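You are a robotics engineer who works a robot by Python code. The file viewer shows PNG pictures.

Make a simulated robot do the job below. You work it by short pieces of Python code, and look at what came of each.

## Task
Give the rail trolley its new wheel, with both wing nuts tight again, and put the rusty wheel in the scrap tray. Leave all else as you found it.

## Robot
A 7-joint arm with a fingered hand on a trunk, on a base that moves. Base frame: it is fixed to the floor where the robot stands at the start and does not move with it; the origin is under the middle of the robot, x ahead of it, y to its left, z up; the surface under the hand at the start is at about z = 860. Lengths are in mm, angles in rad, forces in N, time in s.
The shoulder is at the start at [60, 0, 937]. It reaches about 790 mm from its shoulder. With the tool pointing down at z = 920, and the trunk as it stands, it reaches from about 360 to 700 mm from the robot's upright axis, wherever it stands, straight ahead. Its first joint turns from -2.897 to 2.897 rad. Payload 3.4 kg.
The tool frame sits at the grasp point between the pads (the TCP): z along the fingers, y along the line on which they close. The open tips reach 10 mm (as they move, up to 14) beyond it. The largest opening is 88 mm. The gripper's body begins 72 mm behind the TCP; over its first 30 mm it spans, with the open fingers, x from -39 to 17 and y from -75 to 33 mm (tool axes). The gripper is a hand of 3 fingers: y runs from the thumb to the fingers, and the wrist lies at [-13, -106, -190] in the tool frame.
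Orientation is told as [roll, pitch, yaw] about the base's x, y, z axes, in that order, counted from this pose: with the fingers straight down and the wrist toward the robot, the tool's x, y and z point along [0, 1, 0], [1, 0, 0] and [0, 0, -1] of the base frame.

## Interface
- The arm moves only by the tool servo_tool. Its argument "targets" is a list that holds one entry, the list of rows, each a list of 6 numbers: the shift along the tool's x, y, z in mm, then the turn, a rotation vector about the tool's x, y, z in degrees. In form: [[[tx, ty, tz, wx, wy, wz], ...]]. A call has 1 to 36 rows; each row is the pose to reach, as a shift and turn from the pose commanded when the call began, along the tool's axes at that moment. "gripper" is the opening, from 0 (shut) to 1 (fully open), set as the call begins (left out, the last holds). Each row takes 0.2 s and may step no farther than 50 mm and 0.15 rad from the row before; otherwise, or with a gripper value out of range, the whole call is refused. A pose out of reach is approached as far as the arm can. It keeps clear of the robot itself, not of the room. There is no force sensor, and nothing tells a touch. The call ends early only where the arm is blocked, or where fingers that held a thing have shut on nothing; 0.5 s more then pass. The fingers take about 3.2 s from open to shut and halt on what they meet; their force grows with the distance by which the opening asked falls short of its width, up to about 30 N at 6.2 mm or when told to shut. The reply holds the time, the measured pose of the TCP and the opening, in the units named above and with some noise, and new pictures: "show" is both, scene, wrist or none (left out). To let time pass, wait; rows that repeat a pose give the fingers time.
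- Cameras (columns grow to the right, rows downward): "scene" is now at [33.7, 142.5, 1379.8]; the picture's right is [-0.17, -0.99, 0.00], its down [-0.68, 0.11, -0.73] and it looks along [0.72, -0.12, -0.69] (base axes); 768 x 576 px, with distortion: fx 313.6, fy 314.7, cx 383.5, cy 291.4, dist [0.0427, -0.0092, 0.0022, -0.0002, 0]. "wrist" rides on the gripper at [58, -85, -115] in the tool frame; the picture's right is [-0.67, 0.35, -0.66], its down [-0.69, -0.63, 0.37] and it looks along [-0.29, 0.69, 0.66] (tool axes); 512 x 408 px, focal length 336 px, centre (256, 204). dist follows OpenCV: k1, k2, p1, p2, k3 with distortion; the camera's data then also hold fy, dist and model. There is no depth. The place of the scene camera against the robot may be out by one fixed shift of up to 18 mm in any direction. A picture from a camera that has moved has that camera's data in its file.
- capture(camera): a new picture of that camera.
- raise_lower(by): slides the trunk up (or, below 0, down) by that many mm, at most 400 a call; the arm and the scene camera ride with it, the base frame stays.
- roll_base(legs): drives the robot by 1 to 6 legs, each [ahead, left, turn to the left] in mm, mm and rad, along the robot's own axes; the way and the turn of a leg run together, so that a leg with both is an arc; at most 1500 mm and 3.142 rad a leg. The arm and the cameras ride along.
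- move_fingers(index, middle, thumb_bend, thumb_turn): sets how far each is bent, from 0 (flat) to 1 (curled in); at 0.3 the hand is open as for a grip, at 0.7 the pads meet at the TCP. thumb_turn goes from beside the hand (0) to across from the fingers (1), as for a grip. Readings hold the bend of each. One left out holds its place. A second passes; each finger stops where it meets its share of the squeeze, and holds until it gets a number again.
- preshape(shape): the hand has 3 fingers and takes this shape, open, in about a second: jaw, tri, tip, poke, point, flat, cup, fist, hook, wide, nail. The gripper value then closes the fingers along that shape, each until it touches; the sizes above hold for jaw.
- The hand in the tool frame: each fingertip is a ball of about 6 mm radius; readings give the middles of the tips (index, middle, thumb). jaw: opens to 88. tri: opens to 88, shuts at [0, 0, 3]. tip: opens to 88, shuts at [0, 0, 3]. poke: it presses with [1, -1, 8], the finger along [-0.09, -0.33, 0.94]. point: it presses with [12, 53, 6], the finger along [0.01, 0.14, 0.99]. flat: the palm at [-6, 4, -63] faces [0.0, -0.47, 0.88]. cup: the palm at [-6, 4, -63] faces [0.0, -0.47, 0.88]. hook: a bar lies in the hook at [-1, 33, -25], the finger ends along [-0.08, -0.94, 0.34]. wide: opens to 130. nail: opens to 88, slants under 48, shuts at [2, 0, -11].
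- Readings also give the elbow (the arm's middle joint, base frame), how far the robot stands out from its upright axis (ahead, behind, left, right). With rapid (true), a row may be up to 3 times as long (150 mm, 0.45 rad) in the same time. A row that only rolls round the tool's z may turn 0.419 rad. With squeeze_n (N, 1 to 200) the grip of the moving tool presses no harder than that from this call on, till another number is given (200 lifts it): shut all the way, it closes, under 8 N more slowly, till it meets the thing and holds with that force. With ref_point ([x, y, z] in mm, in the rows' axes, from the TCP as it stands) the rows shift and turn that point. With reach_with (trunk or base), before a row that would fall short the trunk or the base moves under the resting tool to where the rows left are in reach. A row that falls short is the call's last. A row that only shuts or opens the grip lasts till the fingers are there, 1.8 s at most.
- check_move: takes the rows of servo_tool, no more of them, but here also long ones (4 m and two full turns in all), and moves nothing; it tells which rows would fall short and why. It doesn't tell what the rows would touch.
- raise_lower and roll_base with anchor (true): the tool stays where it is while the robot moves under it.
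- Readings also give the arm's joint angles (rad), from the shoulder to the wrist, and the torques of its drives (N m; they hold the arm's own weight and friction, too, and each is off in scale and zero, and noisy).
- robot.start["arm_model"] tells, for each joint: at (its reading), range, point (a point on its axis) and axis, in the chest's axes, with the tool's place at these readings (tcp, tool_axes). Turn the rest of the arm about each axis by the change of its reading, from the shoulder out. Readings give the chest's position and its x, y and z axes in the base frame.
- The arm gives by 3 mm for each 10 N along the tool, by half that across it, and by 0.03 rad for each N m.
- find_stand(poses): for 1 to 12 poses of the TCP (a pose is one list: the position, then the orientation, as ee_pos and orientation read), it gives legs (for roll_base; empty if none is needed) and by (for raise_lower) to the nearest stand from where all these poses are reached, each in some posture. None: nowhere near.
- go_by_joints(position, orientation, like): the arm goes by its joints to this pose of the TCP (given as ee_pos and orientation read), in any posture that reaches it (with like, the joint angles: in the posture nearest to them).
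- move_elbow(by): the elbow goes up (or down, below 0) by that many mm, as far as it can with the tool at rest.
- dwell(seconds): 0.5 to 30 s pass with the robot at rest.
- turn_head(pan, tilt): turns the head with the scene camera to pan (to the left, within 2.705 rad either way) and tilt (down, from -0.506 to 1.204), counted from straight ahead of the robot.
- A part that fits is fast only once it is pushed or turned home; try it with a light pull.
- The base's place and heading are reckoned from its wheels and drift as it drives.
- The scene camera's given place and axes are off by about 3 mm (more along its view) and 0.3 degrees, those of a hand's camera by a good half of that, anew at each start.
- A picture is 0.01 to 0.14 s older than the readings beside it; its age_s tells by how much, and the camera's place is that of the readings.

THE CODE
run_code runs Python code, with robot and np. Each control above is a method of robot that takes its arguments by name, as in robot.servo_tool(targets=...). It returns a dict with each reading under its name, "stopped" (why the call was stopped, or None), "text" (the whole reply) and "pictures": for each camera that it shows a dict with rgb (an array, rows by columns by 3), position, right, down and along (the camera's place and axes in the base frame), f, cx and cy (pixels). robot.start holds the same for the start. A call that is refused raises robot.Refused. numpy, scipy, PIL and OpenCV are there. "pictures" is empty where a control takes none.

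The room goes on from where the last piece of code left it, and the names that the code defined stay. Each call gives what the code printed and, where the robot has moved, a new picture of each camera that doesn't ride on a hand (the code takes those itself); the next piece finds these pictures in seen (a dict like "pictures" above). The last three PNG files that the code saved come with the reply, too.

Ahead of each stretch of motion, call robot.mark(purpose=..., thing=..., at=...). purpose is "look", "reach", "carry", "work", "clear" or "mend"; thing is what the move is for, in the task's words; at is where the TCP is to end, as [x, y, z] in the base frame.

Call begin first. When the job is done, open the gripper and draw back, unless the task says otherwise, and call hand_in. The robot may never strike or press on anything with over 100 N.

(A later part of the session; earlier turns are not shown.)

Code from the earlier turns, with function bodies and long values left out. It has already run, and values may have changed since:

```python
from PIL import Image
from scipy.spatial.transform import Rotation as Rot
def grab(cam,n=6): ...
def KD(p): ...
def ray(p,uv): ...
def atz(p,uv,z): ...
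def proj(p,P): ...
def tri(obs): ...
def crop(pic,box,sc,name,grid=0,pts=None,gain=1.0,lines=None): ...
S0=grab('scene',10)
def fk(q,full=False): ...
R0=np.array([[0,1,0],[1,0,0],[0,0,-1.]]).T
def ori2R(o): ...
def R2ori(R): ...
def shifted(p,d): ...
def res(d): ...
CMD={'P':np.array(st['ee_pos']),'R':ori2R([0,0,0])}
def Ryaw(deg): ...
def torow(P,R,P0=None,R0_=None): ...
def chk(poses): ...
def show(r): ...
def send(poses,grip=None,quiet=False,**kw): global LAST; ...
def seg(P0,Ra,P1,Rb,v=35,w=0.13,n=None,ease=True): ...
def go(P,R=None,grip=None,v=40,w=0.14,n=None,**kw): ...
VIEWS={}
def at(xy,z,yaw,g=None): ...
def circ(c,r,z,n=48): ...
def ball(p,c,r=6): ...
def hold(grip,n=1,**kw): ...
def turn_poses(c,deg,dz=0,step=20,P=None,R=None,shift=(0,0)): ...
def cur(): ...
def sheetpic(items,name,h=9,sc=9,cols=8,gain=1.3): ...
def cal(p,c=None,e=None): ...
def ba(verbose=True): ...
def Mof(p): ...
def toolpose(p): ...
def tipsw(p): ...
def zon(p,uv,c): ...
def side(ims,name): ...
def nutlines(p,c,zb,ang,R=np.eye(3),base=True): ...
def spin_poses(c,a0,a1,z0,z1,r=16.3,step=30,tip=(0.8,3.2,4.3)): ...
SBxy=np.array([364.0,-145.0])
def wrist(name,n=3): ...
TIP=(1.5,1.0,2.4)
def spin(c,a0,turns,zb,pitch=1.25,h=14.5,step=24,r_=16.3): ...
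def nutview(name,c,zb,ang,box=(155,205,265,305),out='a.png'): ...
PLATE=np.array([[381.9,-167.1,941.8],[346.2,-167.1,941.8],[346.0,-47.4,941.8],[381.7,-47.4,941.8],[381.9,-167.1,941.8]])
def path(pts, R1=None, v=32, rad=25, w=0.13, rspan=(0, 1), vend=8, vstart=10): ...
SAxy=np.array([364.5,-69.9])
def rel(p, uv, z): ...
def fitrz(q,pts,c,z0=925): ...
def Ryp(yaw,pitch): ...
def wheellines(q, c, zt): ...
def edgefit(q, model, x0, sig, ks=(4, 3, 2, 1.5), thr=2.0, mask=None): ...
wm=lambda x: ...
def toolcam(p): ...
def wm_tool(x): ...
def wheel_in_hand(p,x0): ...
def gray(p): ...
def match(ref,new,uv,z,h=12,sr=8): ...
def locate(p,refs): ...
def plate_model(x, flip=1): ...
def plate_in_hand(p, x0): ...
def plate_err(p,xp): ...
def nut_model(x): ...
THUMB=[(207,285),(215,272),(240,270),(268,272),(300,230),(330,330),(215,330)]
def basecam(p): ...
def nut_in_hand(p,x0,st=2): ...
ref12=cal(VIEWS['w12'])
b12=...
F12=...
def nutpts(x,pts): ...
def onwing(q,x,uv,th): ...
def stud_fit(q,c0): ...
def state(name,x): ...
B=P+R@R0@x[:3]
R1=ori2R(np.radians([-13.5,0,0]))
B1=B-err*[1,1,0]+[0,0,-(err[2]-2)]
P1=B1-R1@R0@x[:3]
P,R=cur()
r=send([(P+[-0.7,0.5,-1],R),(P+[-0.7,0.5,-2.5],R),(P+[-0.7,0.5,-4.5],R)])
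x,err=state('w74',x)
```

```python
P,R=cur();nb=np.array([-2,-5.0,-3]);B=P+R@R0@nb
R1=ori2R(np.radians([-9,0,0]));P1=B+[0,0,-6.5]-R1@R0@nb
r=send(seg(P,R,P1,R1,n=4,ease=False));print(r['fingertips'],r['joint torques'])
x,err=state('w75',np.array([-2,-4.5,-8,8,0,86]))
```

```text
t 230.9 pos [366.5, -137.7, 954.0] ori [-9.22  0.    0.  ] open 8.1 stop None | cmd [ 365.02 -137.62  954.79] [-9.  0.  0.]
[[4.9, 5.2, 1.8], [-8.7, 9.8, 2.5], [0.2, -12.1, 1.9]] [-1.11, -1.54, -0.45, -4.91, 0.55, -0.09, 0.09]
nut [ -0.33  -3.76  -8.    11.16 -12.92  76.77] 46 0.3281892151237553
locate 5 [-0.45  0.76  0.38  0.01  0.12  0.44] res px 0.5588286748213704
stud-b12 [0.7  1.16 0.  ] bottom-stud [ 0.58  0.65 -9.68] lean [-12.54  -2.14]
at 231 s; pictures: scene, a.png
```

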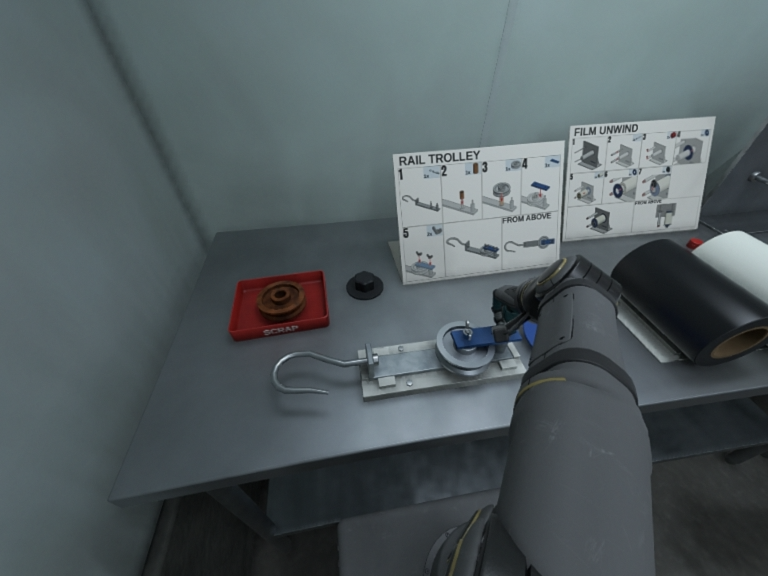

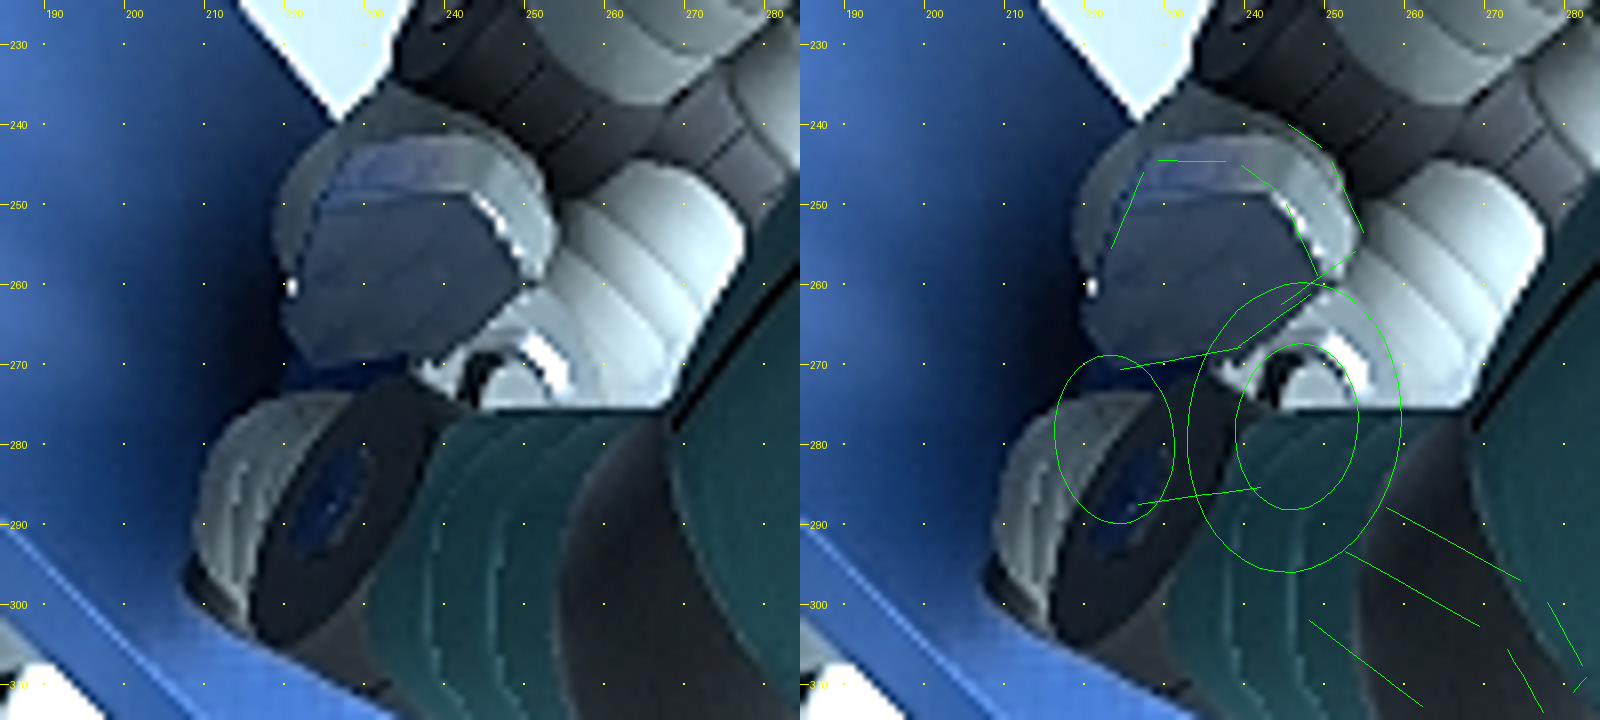

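```python
robot.mark(purpose='work',thing='right wing nut',at=[369,-146,954])
cB=np.array([363.4,-143.8]);P,R=cur()
ps=turn_poses(cB,-104,-0.5,step=8,P=P+[0,0,-0.8],R=R)
t=chk(ps);assert 'every row' in t,t
r=send(ps);print(r['fingertips'],r['joint torques'])
p=nutview('w76',SBxy,946.8,-10,box=(180,210,290,320));print(toolpose(p)[0])
```

```text
t 234.1 pos [370.4, -147.9, 952.4] ori [  -8.82   -0.11 -104.11] open 7.0 stop None | cmd [ 369.   -146.86  953.49] [  -9.    0. -104.]
[[5.1, 4.4, 2.7], [-10.2, 10.0, 2.6], [0.2, -12.1, 1.9]] [0.27, 5.37, -3.65, -2.23, -0.19, 0.23, 0.08]
[ 369.86 -146.54  953.18]
at 234 s; pictures: scene, a.png
```

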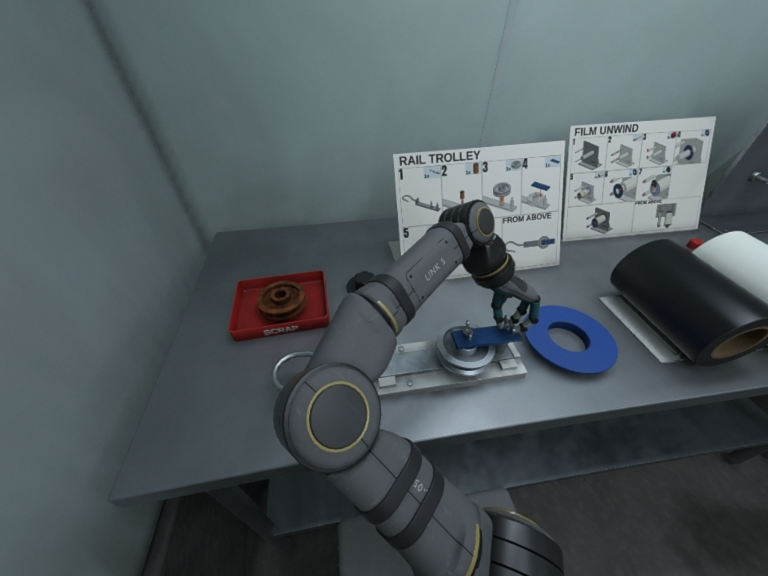

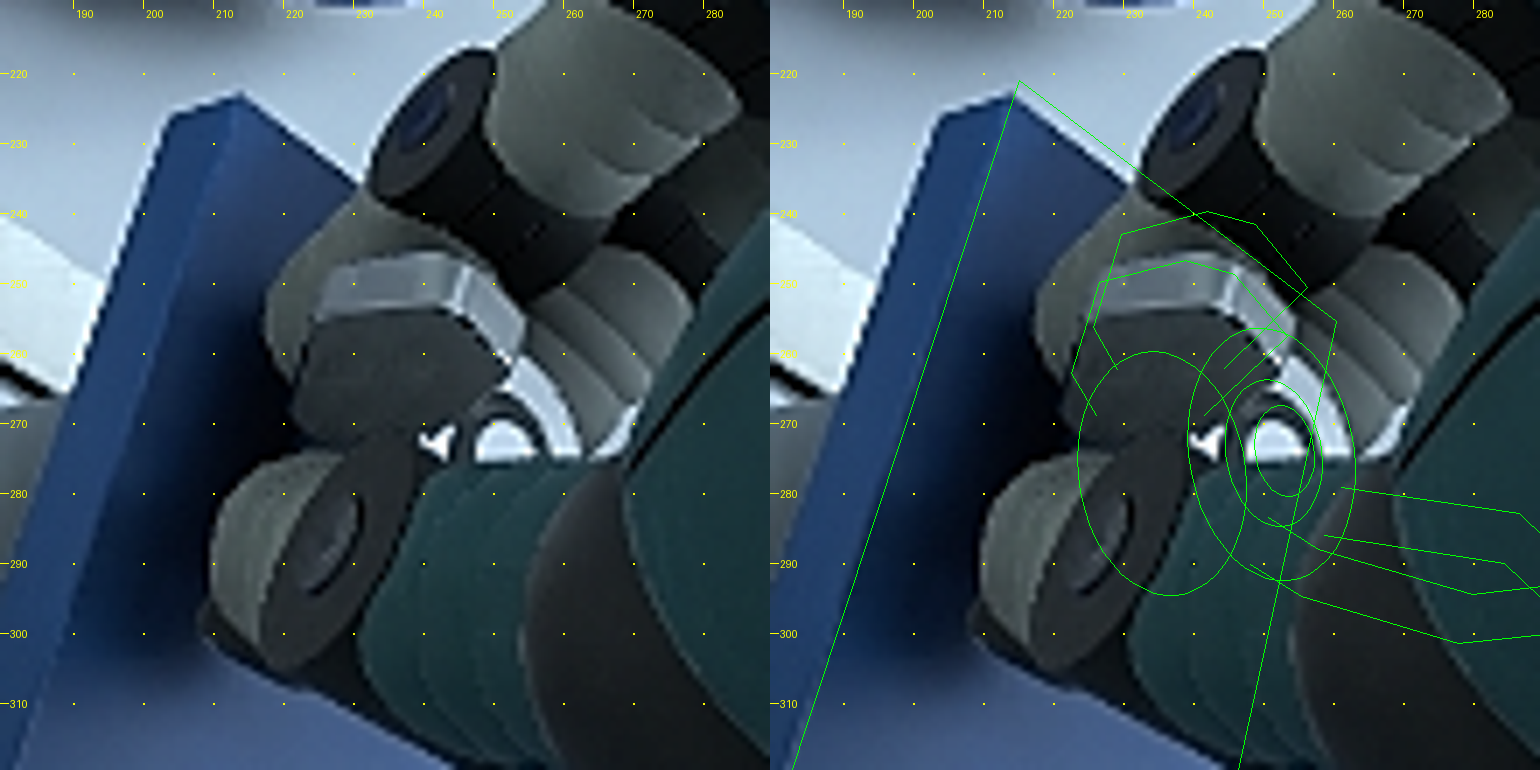

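```python
print(r['elbow'],r['joint angles'])
robot.mark(purpose='reach',thing='right wing nut',at=[369,-130,964])
P,R=cur();save=dict(CMD);CMD['R']=Ryaw(0);tgt=spin_poses(SBxy,75,75,961.5,961.5,tip=TIP)[0][0];CMD.update(save)
P1=P+[0,0,28]
ps=[(P,R),(P+[0,0,8],R),(P+[0,0,20],R),(P1,R)]+seg(P1,R,tgt+[0,0,22],Ryaw(0),w=0.145,ease=False)
t=chk(ps);assert 'every row' in t,t
r=send(ps,grip=0.35,squeeze_n=200);print(r['elbow'],r['joint angles'])
r=robot.preshape(shape='poke');LAST=r
p=nutview('w77',SBxy,946.8,0,box=(160,240,270,350))
```

```text
[193.0, 165.0, 1089.9] [2.087, -0.967, 1.293, 1.792, 0.311, 1.4, 0.93]
t 239.2 pos [367.5, -130.9, 985.8] ori [-0.23 -0.29 -0.17] open 30.7 stop None | cmd [ 366.22 -129.96  985.2 ] [0. 0. 0.]
[26.9, 68.0, 1185.7] [0.995, -0.401, 0.291, 2.115, 0.632, 0.967, -0.942]
at 241 s; pictures: scene, a.png
```

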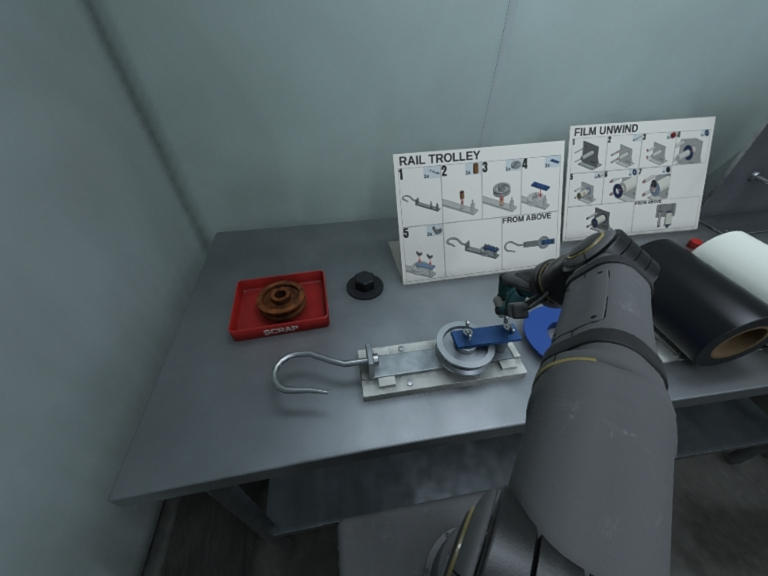

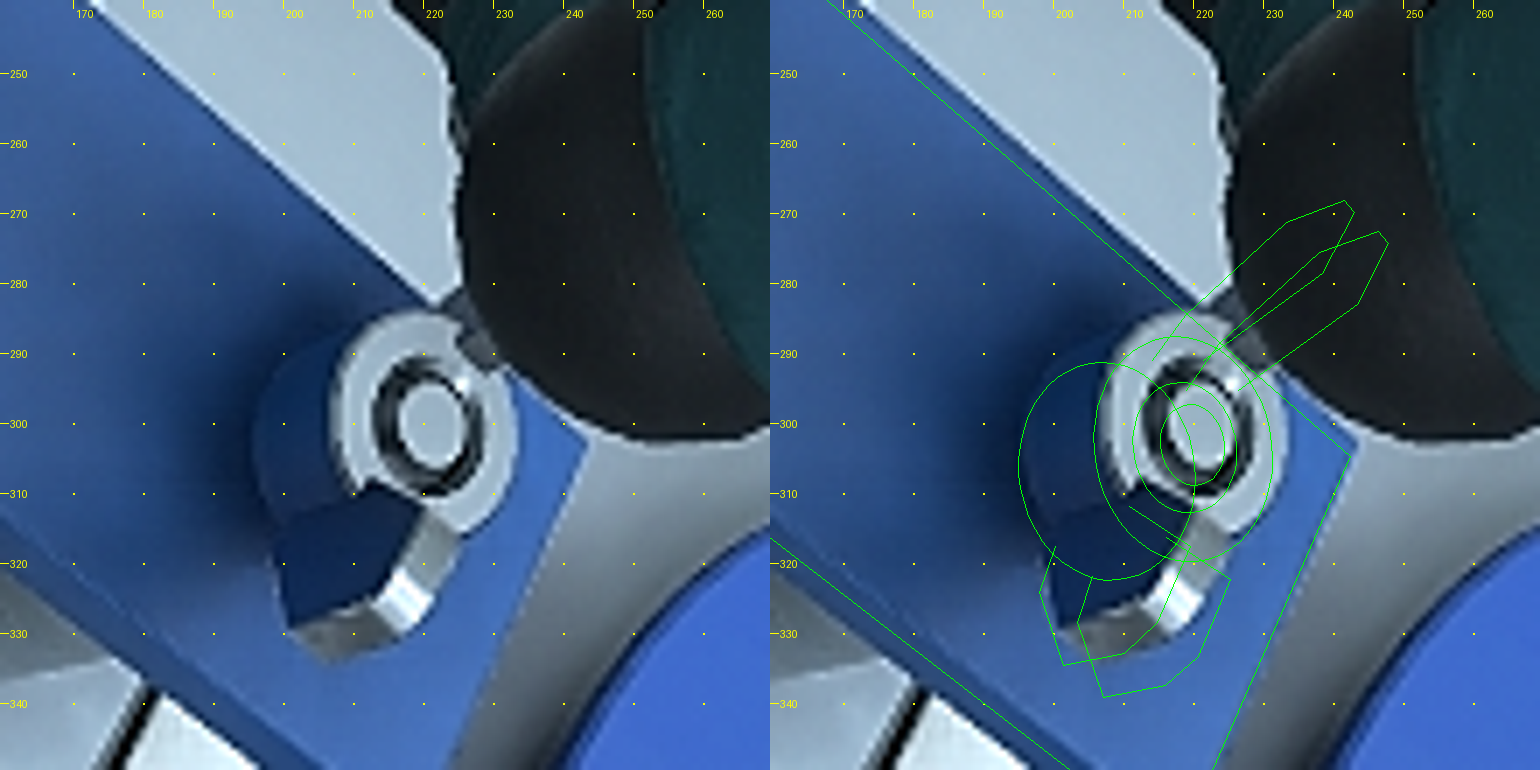

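```python
SBxy=np.array([364.4,-144.9])
robot.mark(purpose='work',thing='right wing nut',at=[371,-160,959])
sp=spin_poses(SBxy,75,-420,961.5,960,step=24,tip=TIP)
r=send([(sp[0][0]+[0,0,9],sp[0][1])]+sp);print(r['fingertips'][0],r['joint torques'])
def nutheight(name,c,zb,ang,box=(155,205,265,305),out='a.png',mask=None):
    p=wrist(name);q=cal(p)
    rs=[edgefit(q,lambda x:[circ(x,3.0,957.7,30),circ(x,4.6,x[2]+10,30),circ(x,8.0,x[2]+10,50)],[c[0]+dx,c[1]+dy,zb+dz],np.array([3,3,3.]),ks=(2,1.5,1.5),mask=mask) for dx in(-1.2,0,1.2) for dy in(-1.2,0,1.2) for dz in(0,)]
    x,n,e=min(rs,key=lambda t:t[2]/t[1]**2);print('stud',x[:2],'nut underside',round(x[2],2),n,round(e,2))
    side([crop(p,box,7,'t.jpg',10,gain=1.5),crop(p,box,7,'t.jpg',10,gain=1.5,lines=nutlines(q,x,x[2],ang)+[proj(q,circ(x,3,957.7))])],out);return x
x=nutheight('w78',SBxy,945.4,-85)
```

```text
t 246.1 pos [372.7, -161.2, 960.4] ori [-0.17 -0.29 -0.17] open 0.0 stop None | cmd [ 370.55 -159.72  961.7 ] [0. 0. 0.]
[1.5, 4.1, 3.5] [0.55, -3.14, -1.16, -4.73, -0.13, -0.17, 0.0]
stud [ 362.97 -142.56] nut underside 945.76 93 0.36
at 246 s; pictures: scene, a.png
```

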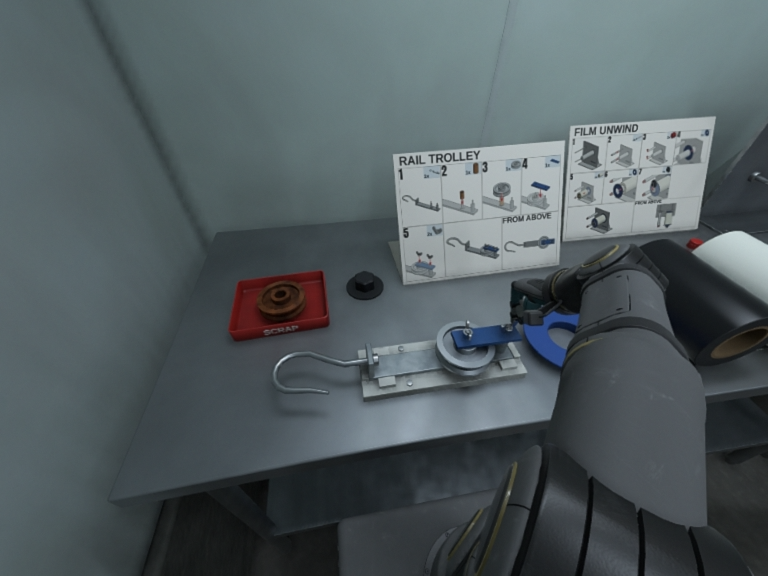

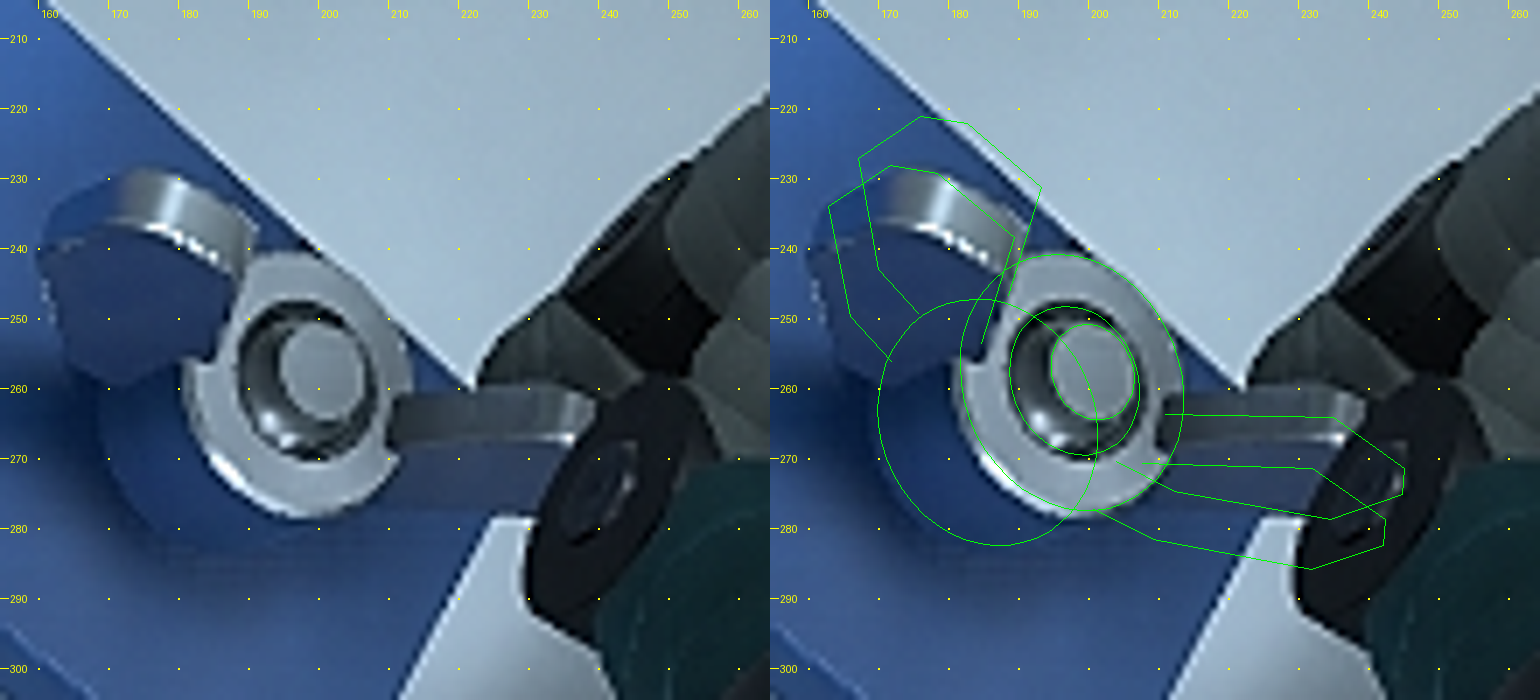

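```python
def hfit(p,c,zb):
    q=cal(p)
    rs=[edgefit(q,lambda x:[circ(x,3.0,957.7,30),circ(x,4.6,x[2]+10,30),circ(x,8.0,x[2]+10,50)],[c[0]+dx,c[1]+dy,zb],np.array([3,3,3.]),ks=(2,1.5,1.5)) for dx in(-1.2,0,1.2) for dy in(-1.2,0,1.2)]
    return min(rs,key=lambda t:t[2]/t[1]**2)
for k,c,t in (('w2',SBxy,0),('w18',SAxy,0),('w5',SBxy,.27),('w9',SBxy,2.16),('w10',SBxy,4.17),('w21',SAxy,1.63),('w22',SAxy,3.65)): print(k,t,round(hfit(VIEWS[k],c,942+1.25*t)[0][2]-1.25*t,2))
r=send(spin_poses(SBxy,-420,-1140,960.2,957.8,step=24,tip=TIP)[1:]);print(r['fingertips'][0],r['joint torques'])
x=nutheight('w79',SBxy,943.3,-73)
```

```text
w2 0 942.69
w18 0 941.48
w5 0.27 942.57
w9 2.16 942.91
w10 4.17 941.65
w21 1.63 942.85
w22 3.65 942.25
t 253.0 pos [373.1, -159.8, 957.8] ori [-0.17 -0.29 -0.06] open 0.0 stop None | cmd [ 370.55 -159.72  959.5 ] [0. 0. 0.]
[1.3, 3.0, 3.5] [0.97, -2.64, -1.62, -5.08, -0.2, -0.26, -0.01]
stud [ 363.26 -145.11] nut underside 944.04 77 0.29
at 253 s; pictures: scene, a.png
```

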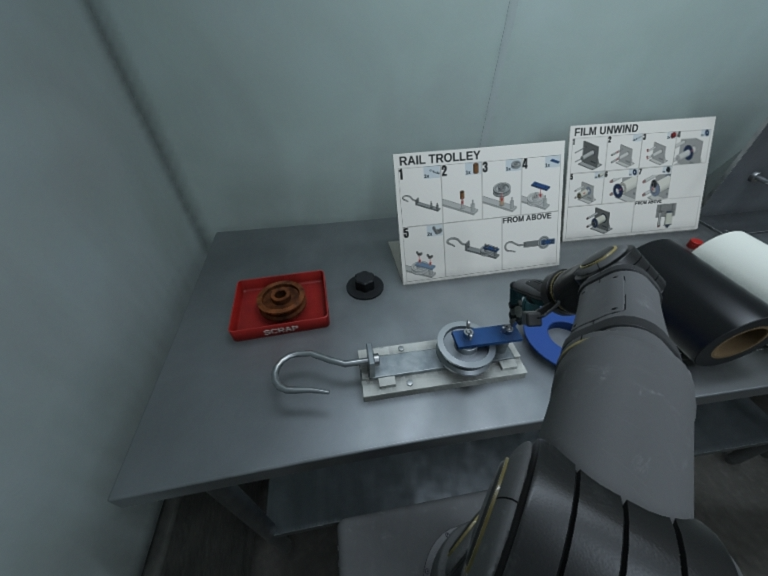

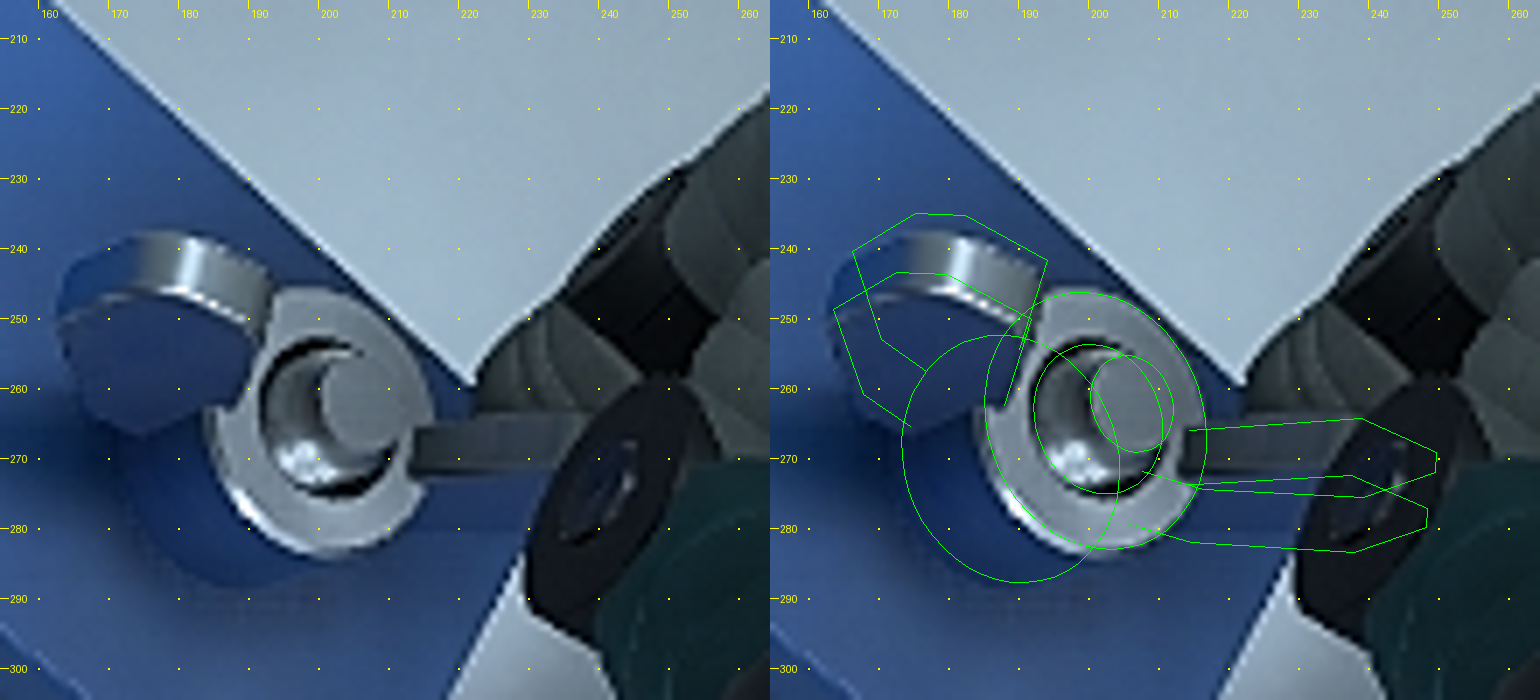

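```python
def lag(r,c,a):
    t=np.array(r['ee_pos'])+ori2R(r['orientation'])@np.array(r['fingertips'][0]);d=t[:2]-c
    return (np.degrees(np.arctan2(d[1],d[0]))-a+180)%360-180,np.linalg.norm(d)
def rundown(c,a,first,z,maxn=9,step=36):
    for i in range(maxn):
        a1=a-(first if i==0 else step)
        r=send(spin_poses(c,a,a1,z,z-1.25*(a-a1)/360,step=20,tip=TIP)[1:],quiet=True);z-=1.25*(a-a1)/360;a=a1
        L=lag(r,c,a);print(a,a%360,np.round(L,1),r['fingertips'][0],r['joint torques'])
        if L[0]>24: break
    return a,z
aB,zB=rundown(SBxy,-1140,210,957.8)
p=nutview('w80',SBxy,942.2,aB,box=(170,215,290,325))
```

```text
-1350 90 [ 8.9 15.5] [1.7, -1.6, 1.4] [-0.59, -1.07, -0.24, -4.58, 0.53, -0.38, 0.03]
-1386 54 [ 7.9 17.4] [2.0, -0.4, 3.1] [-0.15, -1.9, -0.7, -5.76, 0.44, -0.63, 0.05]
-1422 18 [ 2.3 16.1] [2.2, 0.0, 4.2] [0.39, -2.22, -1.1, -5.81, 0.17, -0.69, 0.0]
-1458 342 [ 9.2 18.9] [2.3, 2.1, 2.5] [0.57, -2.56, -1.3, -5.13, 0.0, -0.59, -0.01]
-1494 306 [ 7.5 16.3] [2.6, 1.4, 2.1] [0.62, -2.96, -1.25, -5.07, -0.07, -0.21, -0.01]
-1530 270 [-2.  16.4] [1.7, -1.7, 2.2] [0.75, -3.19, -1.39, -4.46, -0.45, 0.33, 0.05]
-1566 234 [ 6.6 15.8] [2.3, -0.2, 2.3] [0.49, -2.85, -1.17, -2.28, -0.71, 1.36, 0.03]
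-1602 198 [38.9 15.1] [0.8, 4.6, 4.1] [-2.73, -2.12, 1.72, -0.25, 0.04, 3.18, 0.35]
at 264 s; pictures: scene, a.png
```

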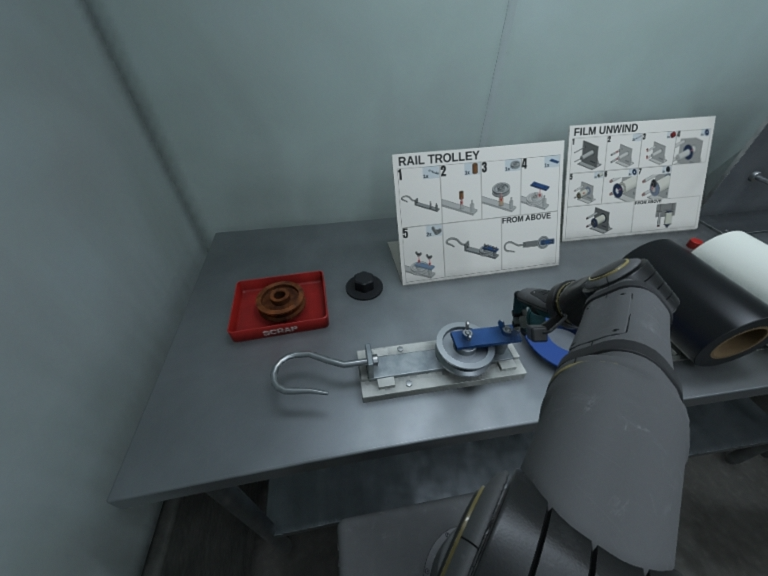

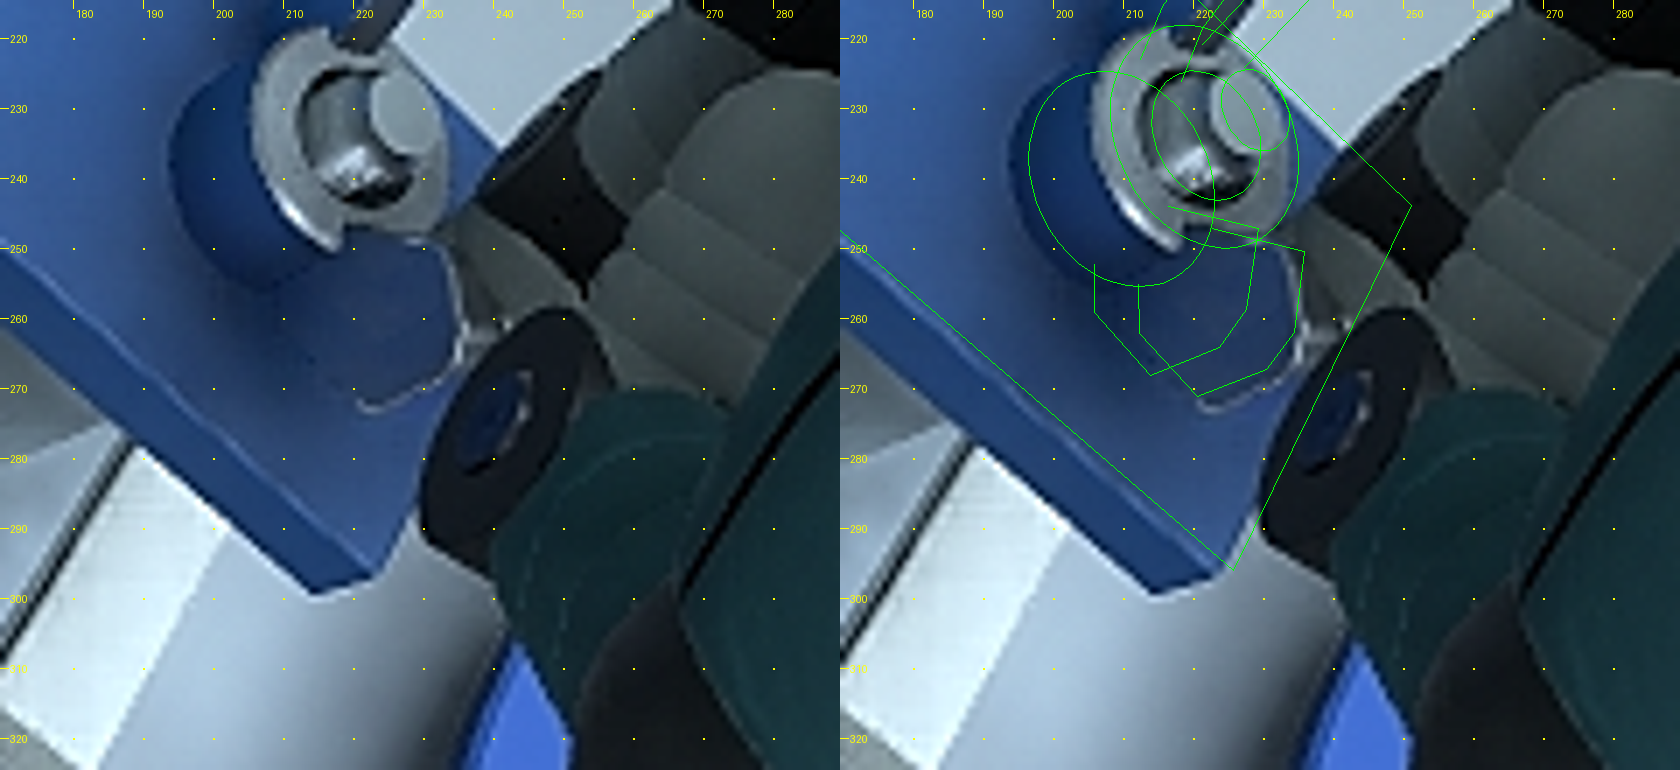

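```python
robot.mark(purpose='reach',thing='left wing nut',at=[375,-58,964])
back=spin_poses(SBxy,-1602,-1602+50,zB,zB+1,step=25,tip=TIP)[1:];e=back[-1][0];R=CMD['R']
sp=spin_poses(SAxy,50,-420,961.5,960,step=24,tip=TIP);s0=sp[0][0]
ps=back+[(e+[0,0,12],R),(e+[0,2,26],R)]+[(np.r_[(e+(s0-e)*t)[:2],988],R) for t in (.25,.6,.9)]+[(s0+[0,0,17],R),(s0+[0,0,6],R),sp[0]]
r=send(ps)
robot.mark(purpose='work',thing='left wing nut',at=[371,-85,959])
r=send(sp[1:]);print(r['fingertips'][0],r['joint torques'],lag(r,SAxy,-420))
x=nutheight('w81',SAxy,945.6,-73,out='b.png')
if x[2]<946.6 and lag(r,SAxy,-420)[0]<24:
    r=send(spin_poses(SAxy,-420,-1140,960.2,957.8,step=24,tip=TIP)[1:]);print(r['fingertips'][0],r['joint torques'],lag(r,SAxy,-1140))
    x=nutheight('w82',SAxy,943.5,-73)
```

```text
t 266.1 pos [374.3, -60.8, 962.9] ori [-0.11 -0.11 -0.23] open 0.0 stop None | cmd [372.98 -58.11 963.2 ] [0. 0. 0.]
t 271.4 pos [374.1, -86.0, 960.9] ori [-0.11 -0.23 -0.23] open 0.0 stop None | cmd [370.65 -84.72 961.7 ] [0. 0. 0.]
[1.5, 5.0, 4.1] [0.62, -2.13, -0.98, -5.01, -0.26, -0.28, 0.03] (np.float64(14.988283689156788), np.float64(20.68328342872446))
stud [363.56 -70.48] nut underside 945.46 90 0.43
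t 278.1 pos [374.0, -84.4, 960.5] ori [-0.11 -0.23 -0.23] open 0.0 stop None | cmd [370.65 -84.72 959.5 ] [0. 0. 0.]
[1.5, 5.0, 4.1] [0.46, -2.17, -0.86, -4.74, -0.23, -0.22, 0.01] (np.float64(18.104007296128884), np.float64(19.509824613208668))
stud [364.3  -69.45] nut underside 943.78 82 0.27
at 279 s; pictures: scene, b.png, a.png
```

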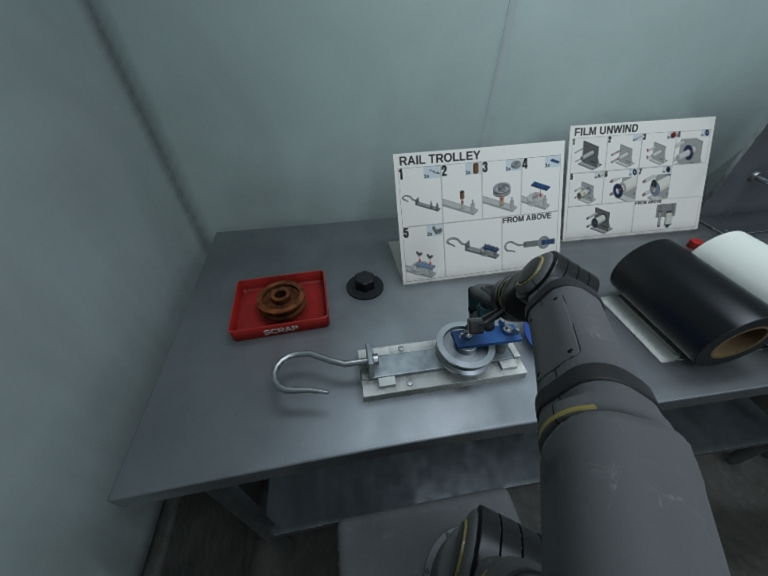

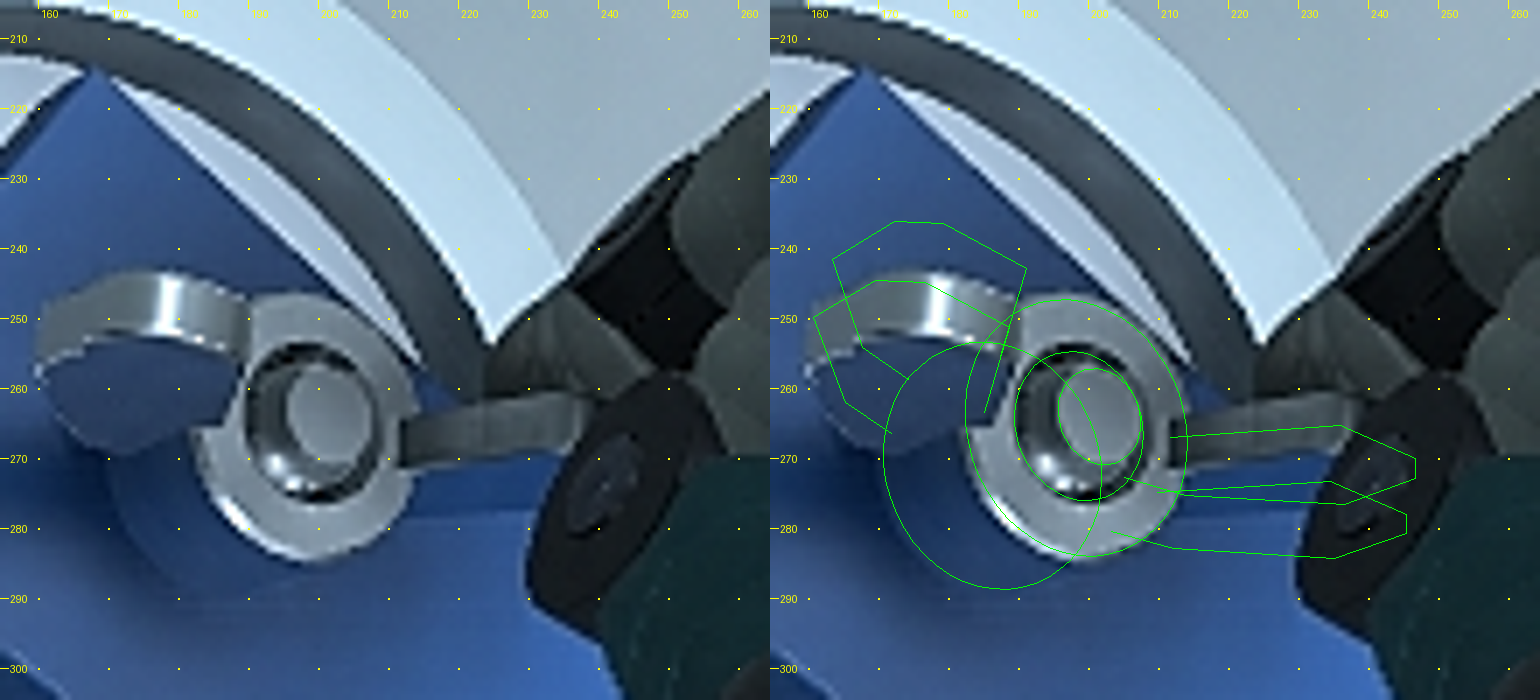

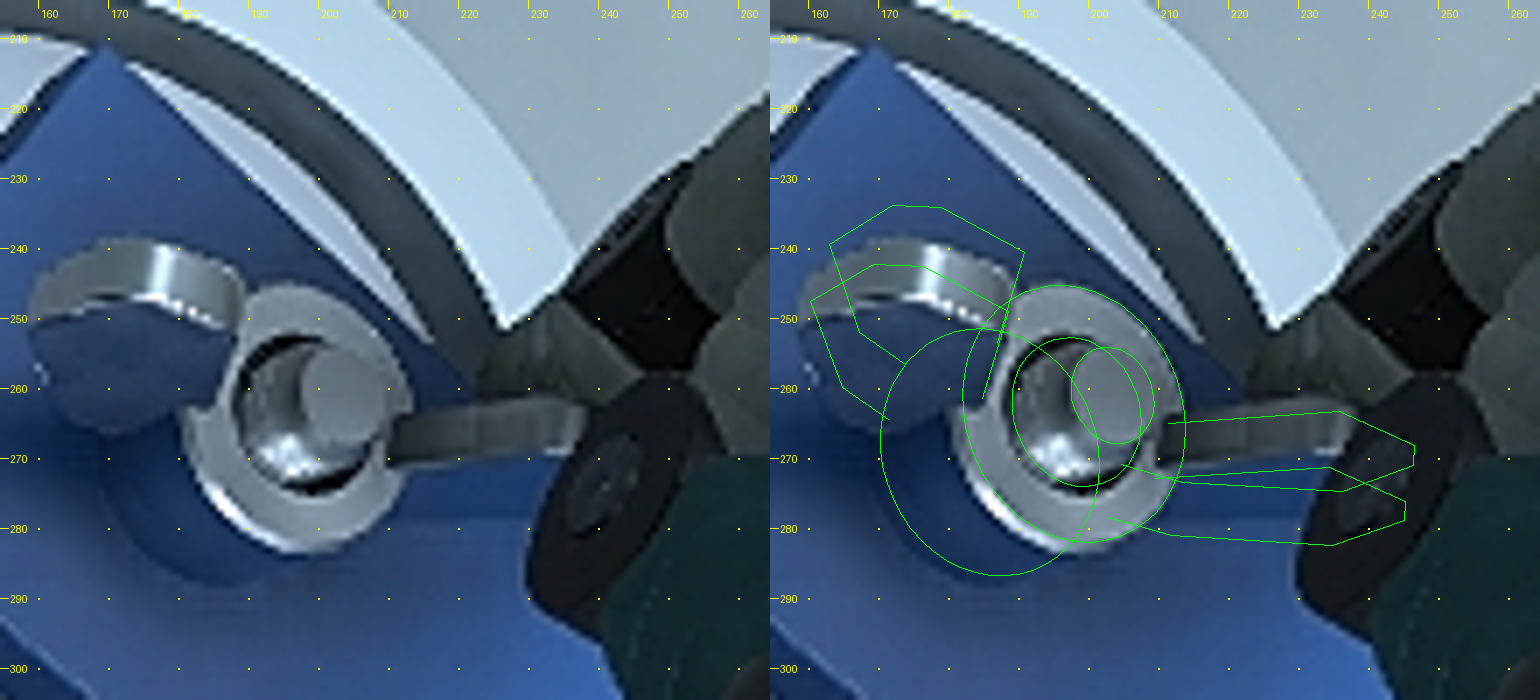

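```python
def rundown(c,a,first,z,maxn=8,step=33):
    for i in range(maxn):
        a1=a-(first if i==0 else step)
        r=send(spin_poses(c,a,a1,z,z-1.25*(a-a1)/360,step=20,tip=TIP)[1:],quiet=True);z-=1.25*(a-a1)/360;a=a1
        L=lag(r,c,a);print(a,a%360,np.round(L,1),r['fingertips'][0],r['joint torques'])
        if L[0]>28: break
    return a,z
aA,zA=rundown(SAxy,-1140,360,957.8)
p=nutview('w83',SAxy,942.2,aA+8,box=(170,195,290,305))
```

```text
time_s: 284.0
ee_pos: [369.5, -61.6, 959.0]
orientation: [0.015, 0.006, 0.013]
opening: 0.0
shape: poke
bend: [0.67, 0.93, 1.0, 1.0]
fingertips: [[0.7, 4.4, 3.4], [-8.0, -3.2, -38.9], [4.1, -2.8, -33.9]]
joint angles: [0.555, -0.483, 0.138, 2.269, 0.459, 0.81, -0.649]
joint torques: [0.54, -1.44, -1.21, -5.93, -0.18, -1.46, 0.0]
elbow: [-12.5, 52.5, 1181.7]
joints allow a turn about the tool's z of: [0.175, -2.618]
trunk travel left (down, up): [-410.0, 180.0]
robot x, y, heading: [-0.3, -0.4, -0.001]
stands out: [405.0, 245.0, 240.0, 237.0]
chest position: [-0.6, 0.8, 936.7]
chest axes: [[1.0, -0.0002, 0.0014], [0.0002, 1.0, -0.0012], [-0.0014, 0.0012, 1.0]]
head pan, tilt: [-0.168, 0.756]
stopped in row 18: the arm was blocked; the commanded pose is now the measured one
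Traceback (most recent call last):
  File "code93", line 9, in <module>
    aA,zA=rundown(SAxy,-1140,360,957.8)
          ~~~~~~~^^^^^^^^^^^^^^^^^^^^^^
  File "code93", line 5, in rundown
    r=send(spin_poses(c,a,a1,z,z-1.25*(a-a1)/360,step=20,tip=TIP)[1:],quiet=True);z-=1.25*(a-a1)/360;a=a1
  File "code8", line 14, in send
    if r['stopped']: print(r['text']); raise RuntimeError('stopped')
                                       ^^^^^^^^^^^^^^^^^^^^^^^^^^^^^
RuntimeError: stopped
at 284 s; pictures: scene
```

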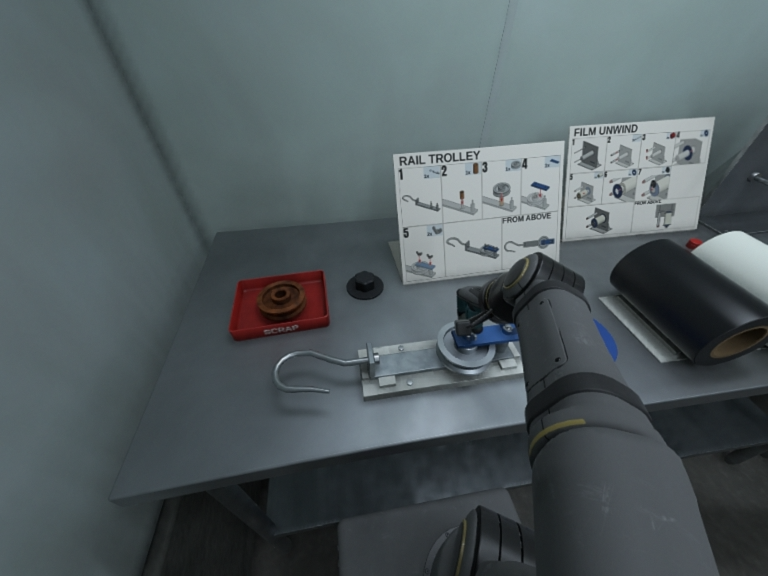

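```python
r=LAST
CMD['P']=np.array(r['ee_pos']);CMD['R']=ori2R(r['orientation']);OFF=np.zeros(3)
p=wrist('w83');print(toolpose(p)[0],np.degrees(R2ori(toolpose(p)[1])))
q=cal(p);crop(p,(0,0,512,408),2.5,'a.png',40,gain=1.3,lines=[proj(q,PLATE)])
S3=grab('scene',8);print(S3['position']-S0['position'],(S3['along']-S0['along'])*57)
a=crop(S0,(265,310,545,405),5,'t.jpg',10,gain=1.3);b=crop(S3,(265,310,545,405),5,'t.jpg',10,gain=1.3)
im=Image.new('RGB',(a.width,a.height*2));im.paste(a,(0,0));im.paste(b,(0,a.height));im.save('b.png')
```

```text
[368.27 -60.38 959.95] [0.84 0.27 0.75]
[-1.2  1.  -0.3] [ 0.03 -0.04  0.05]
at 284 s; pictures: a.png, b.png
```

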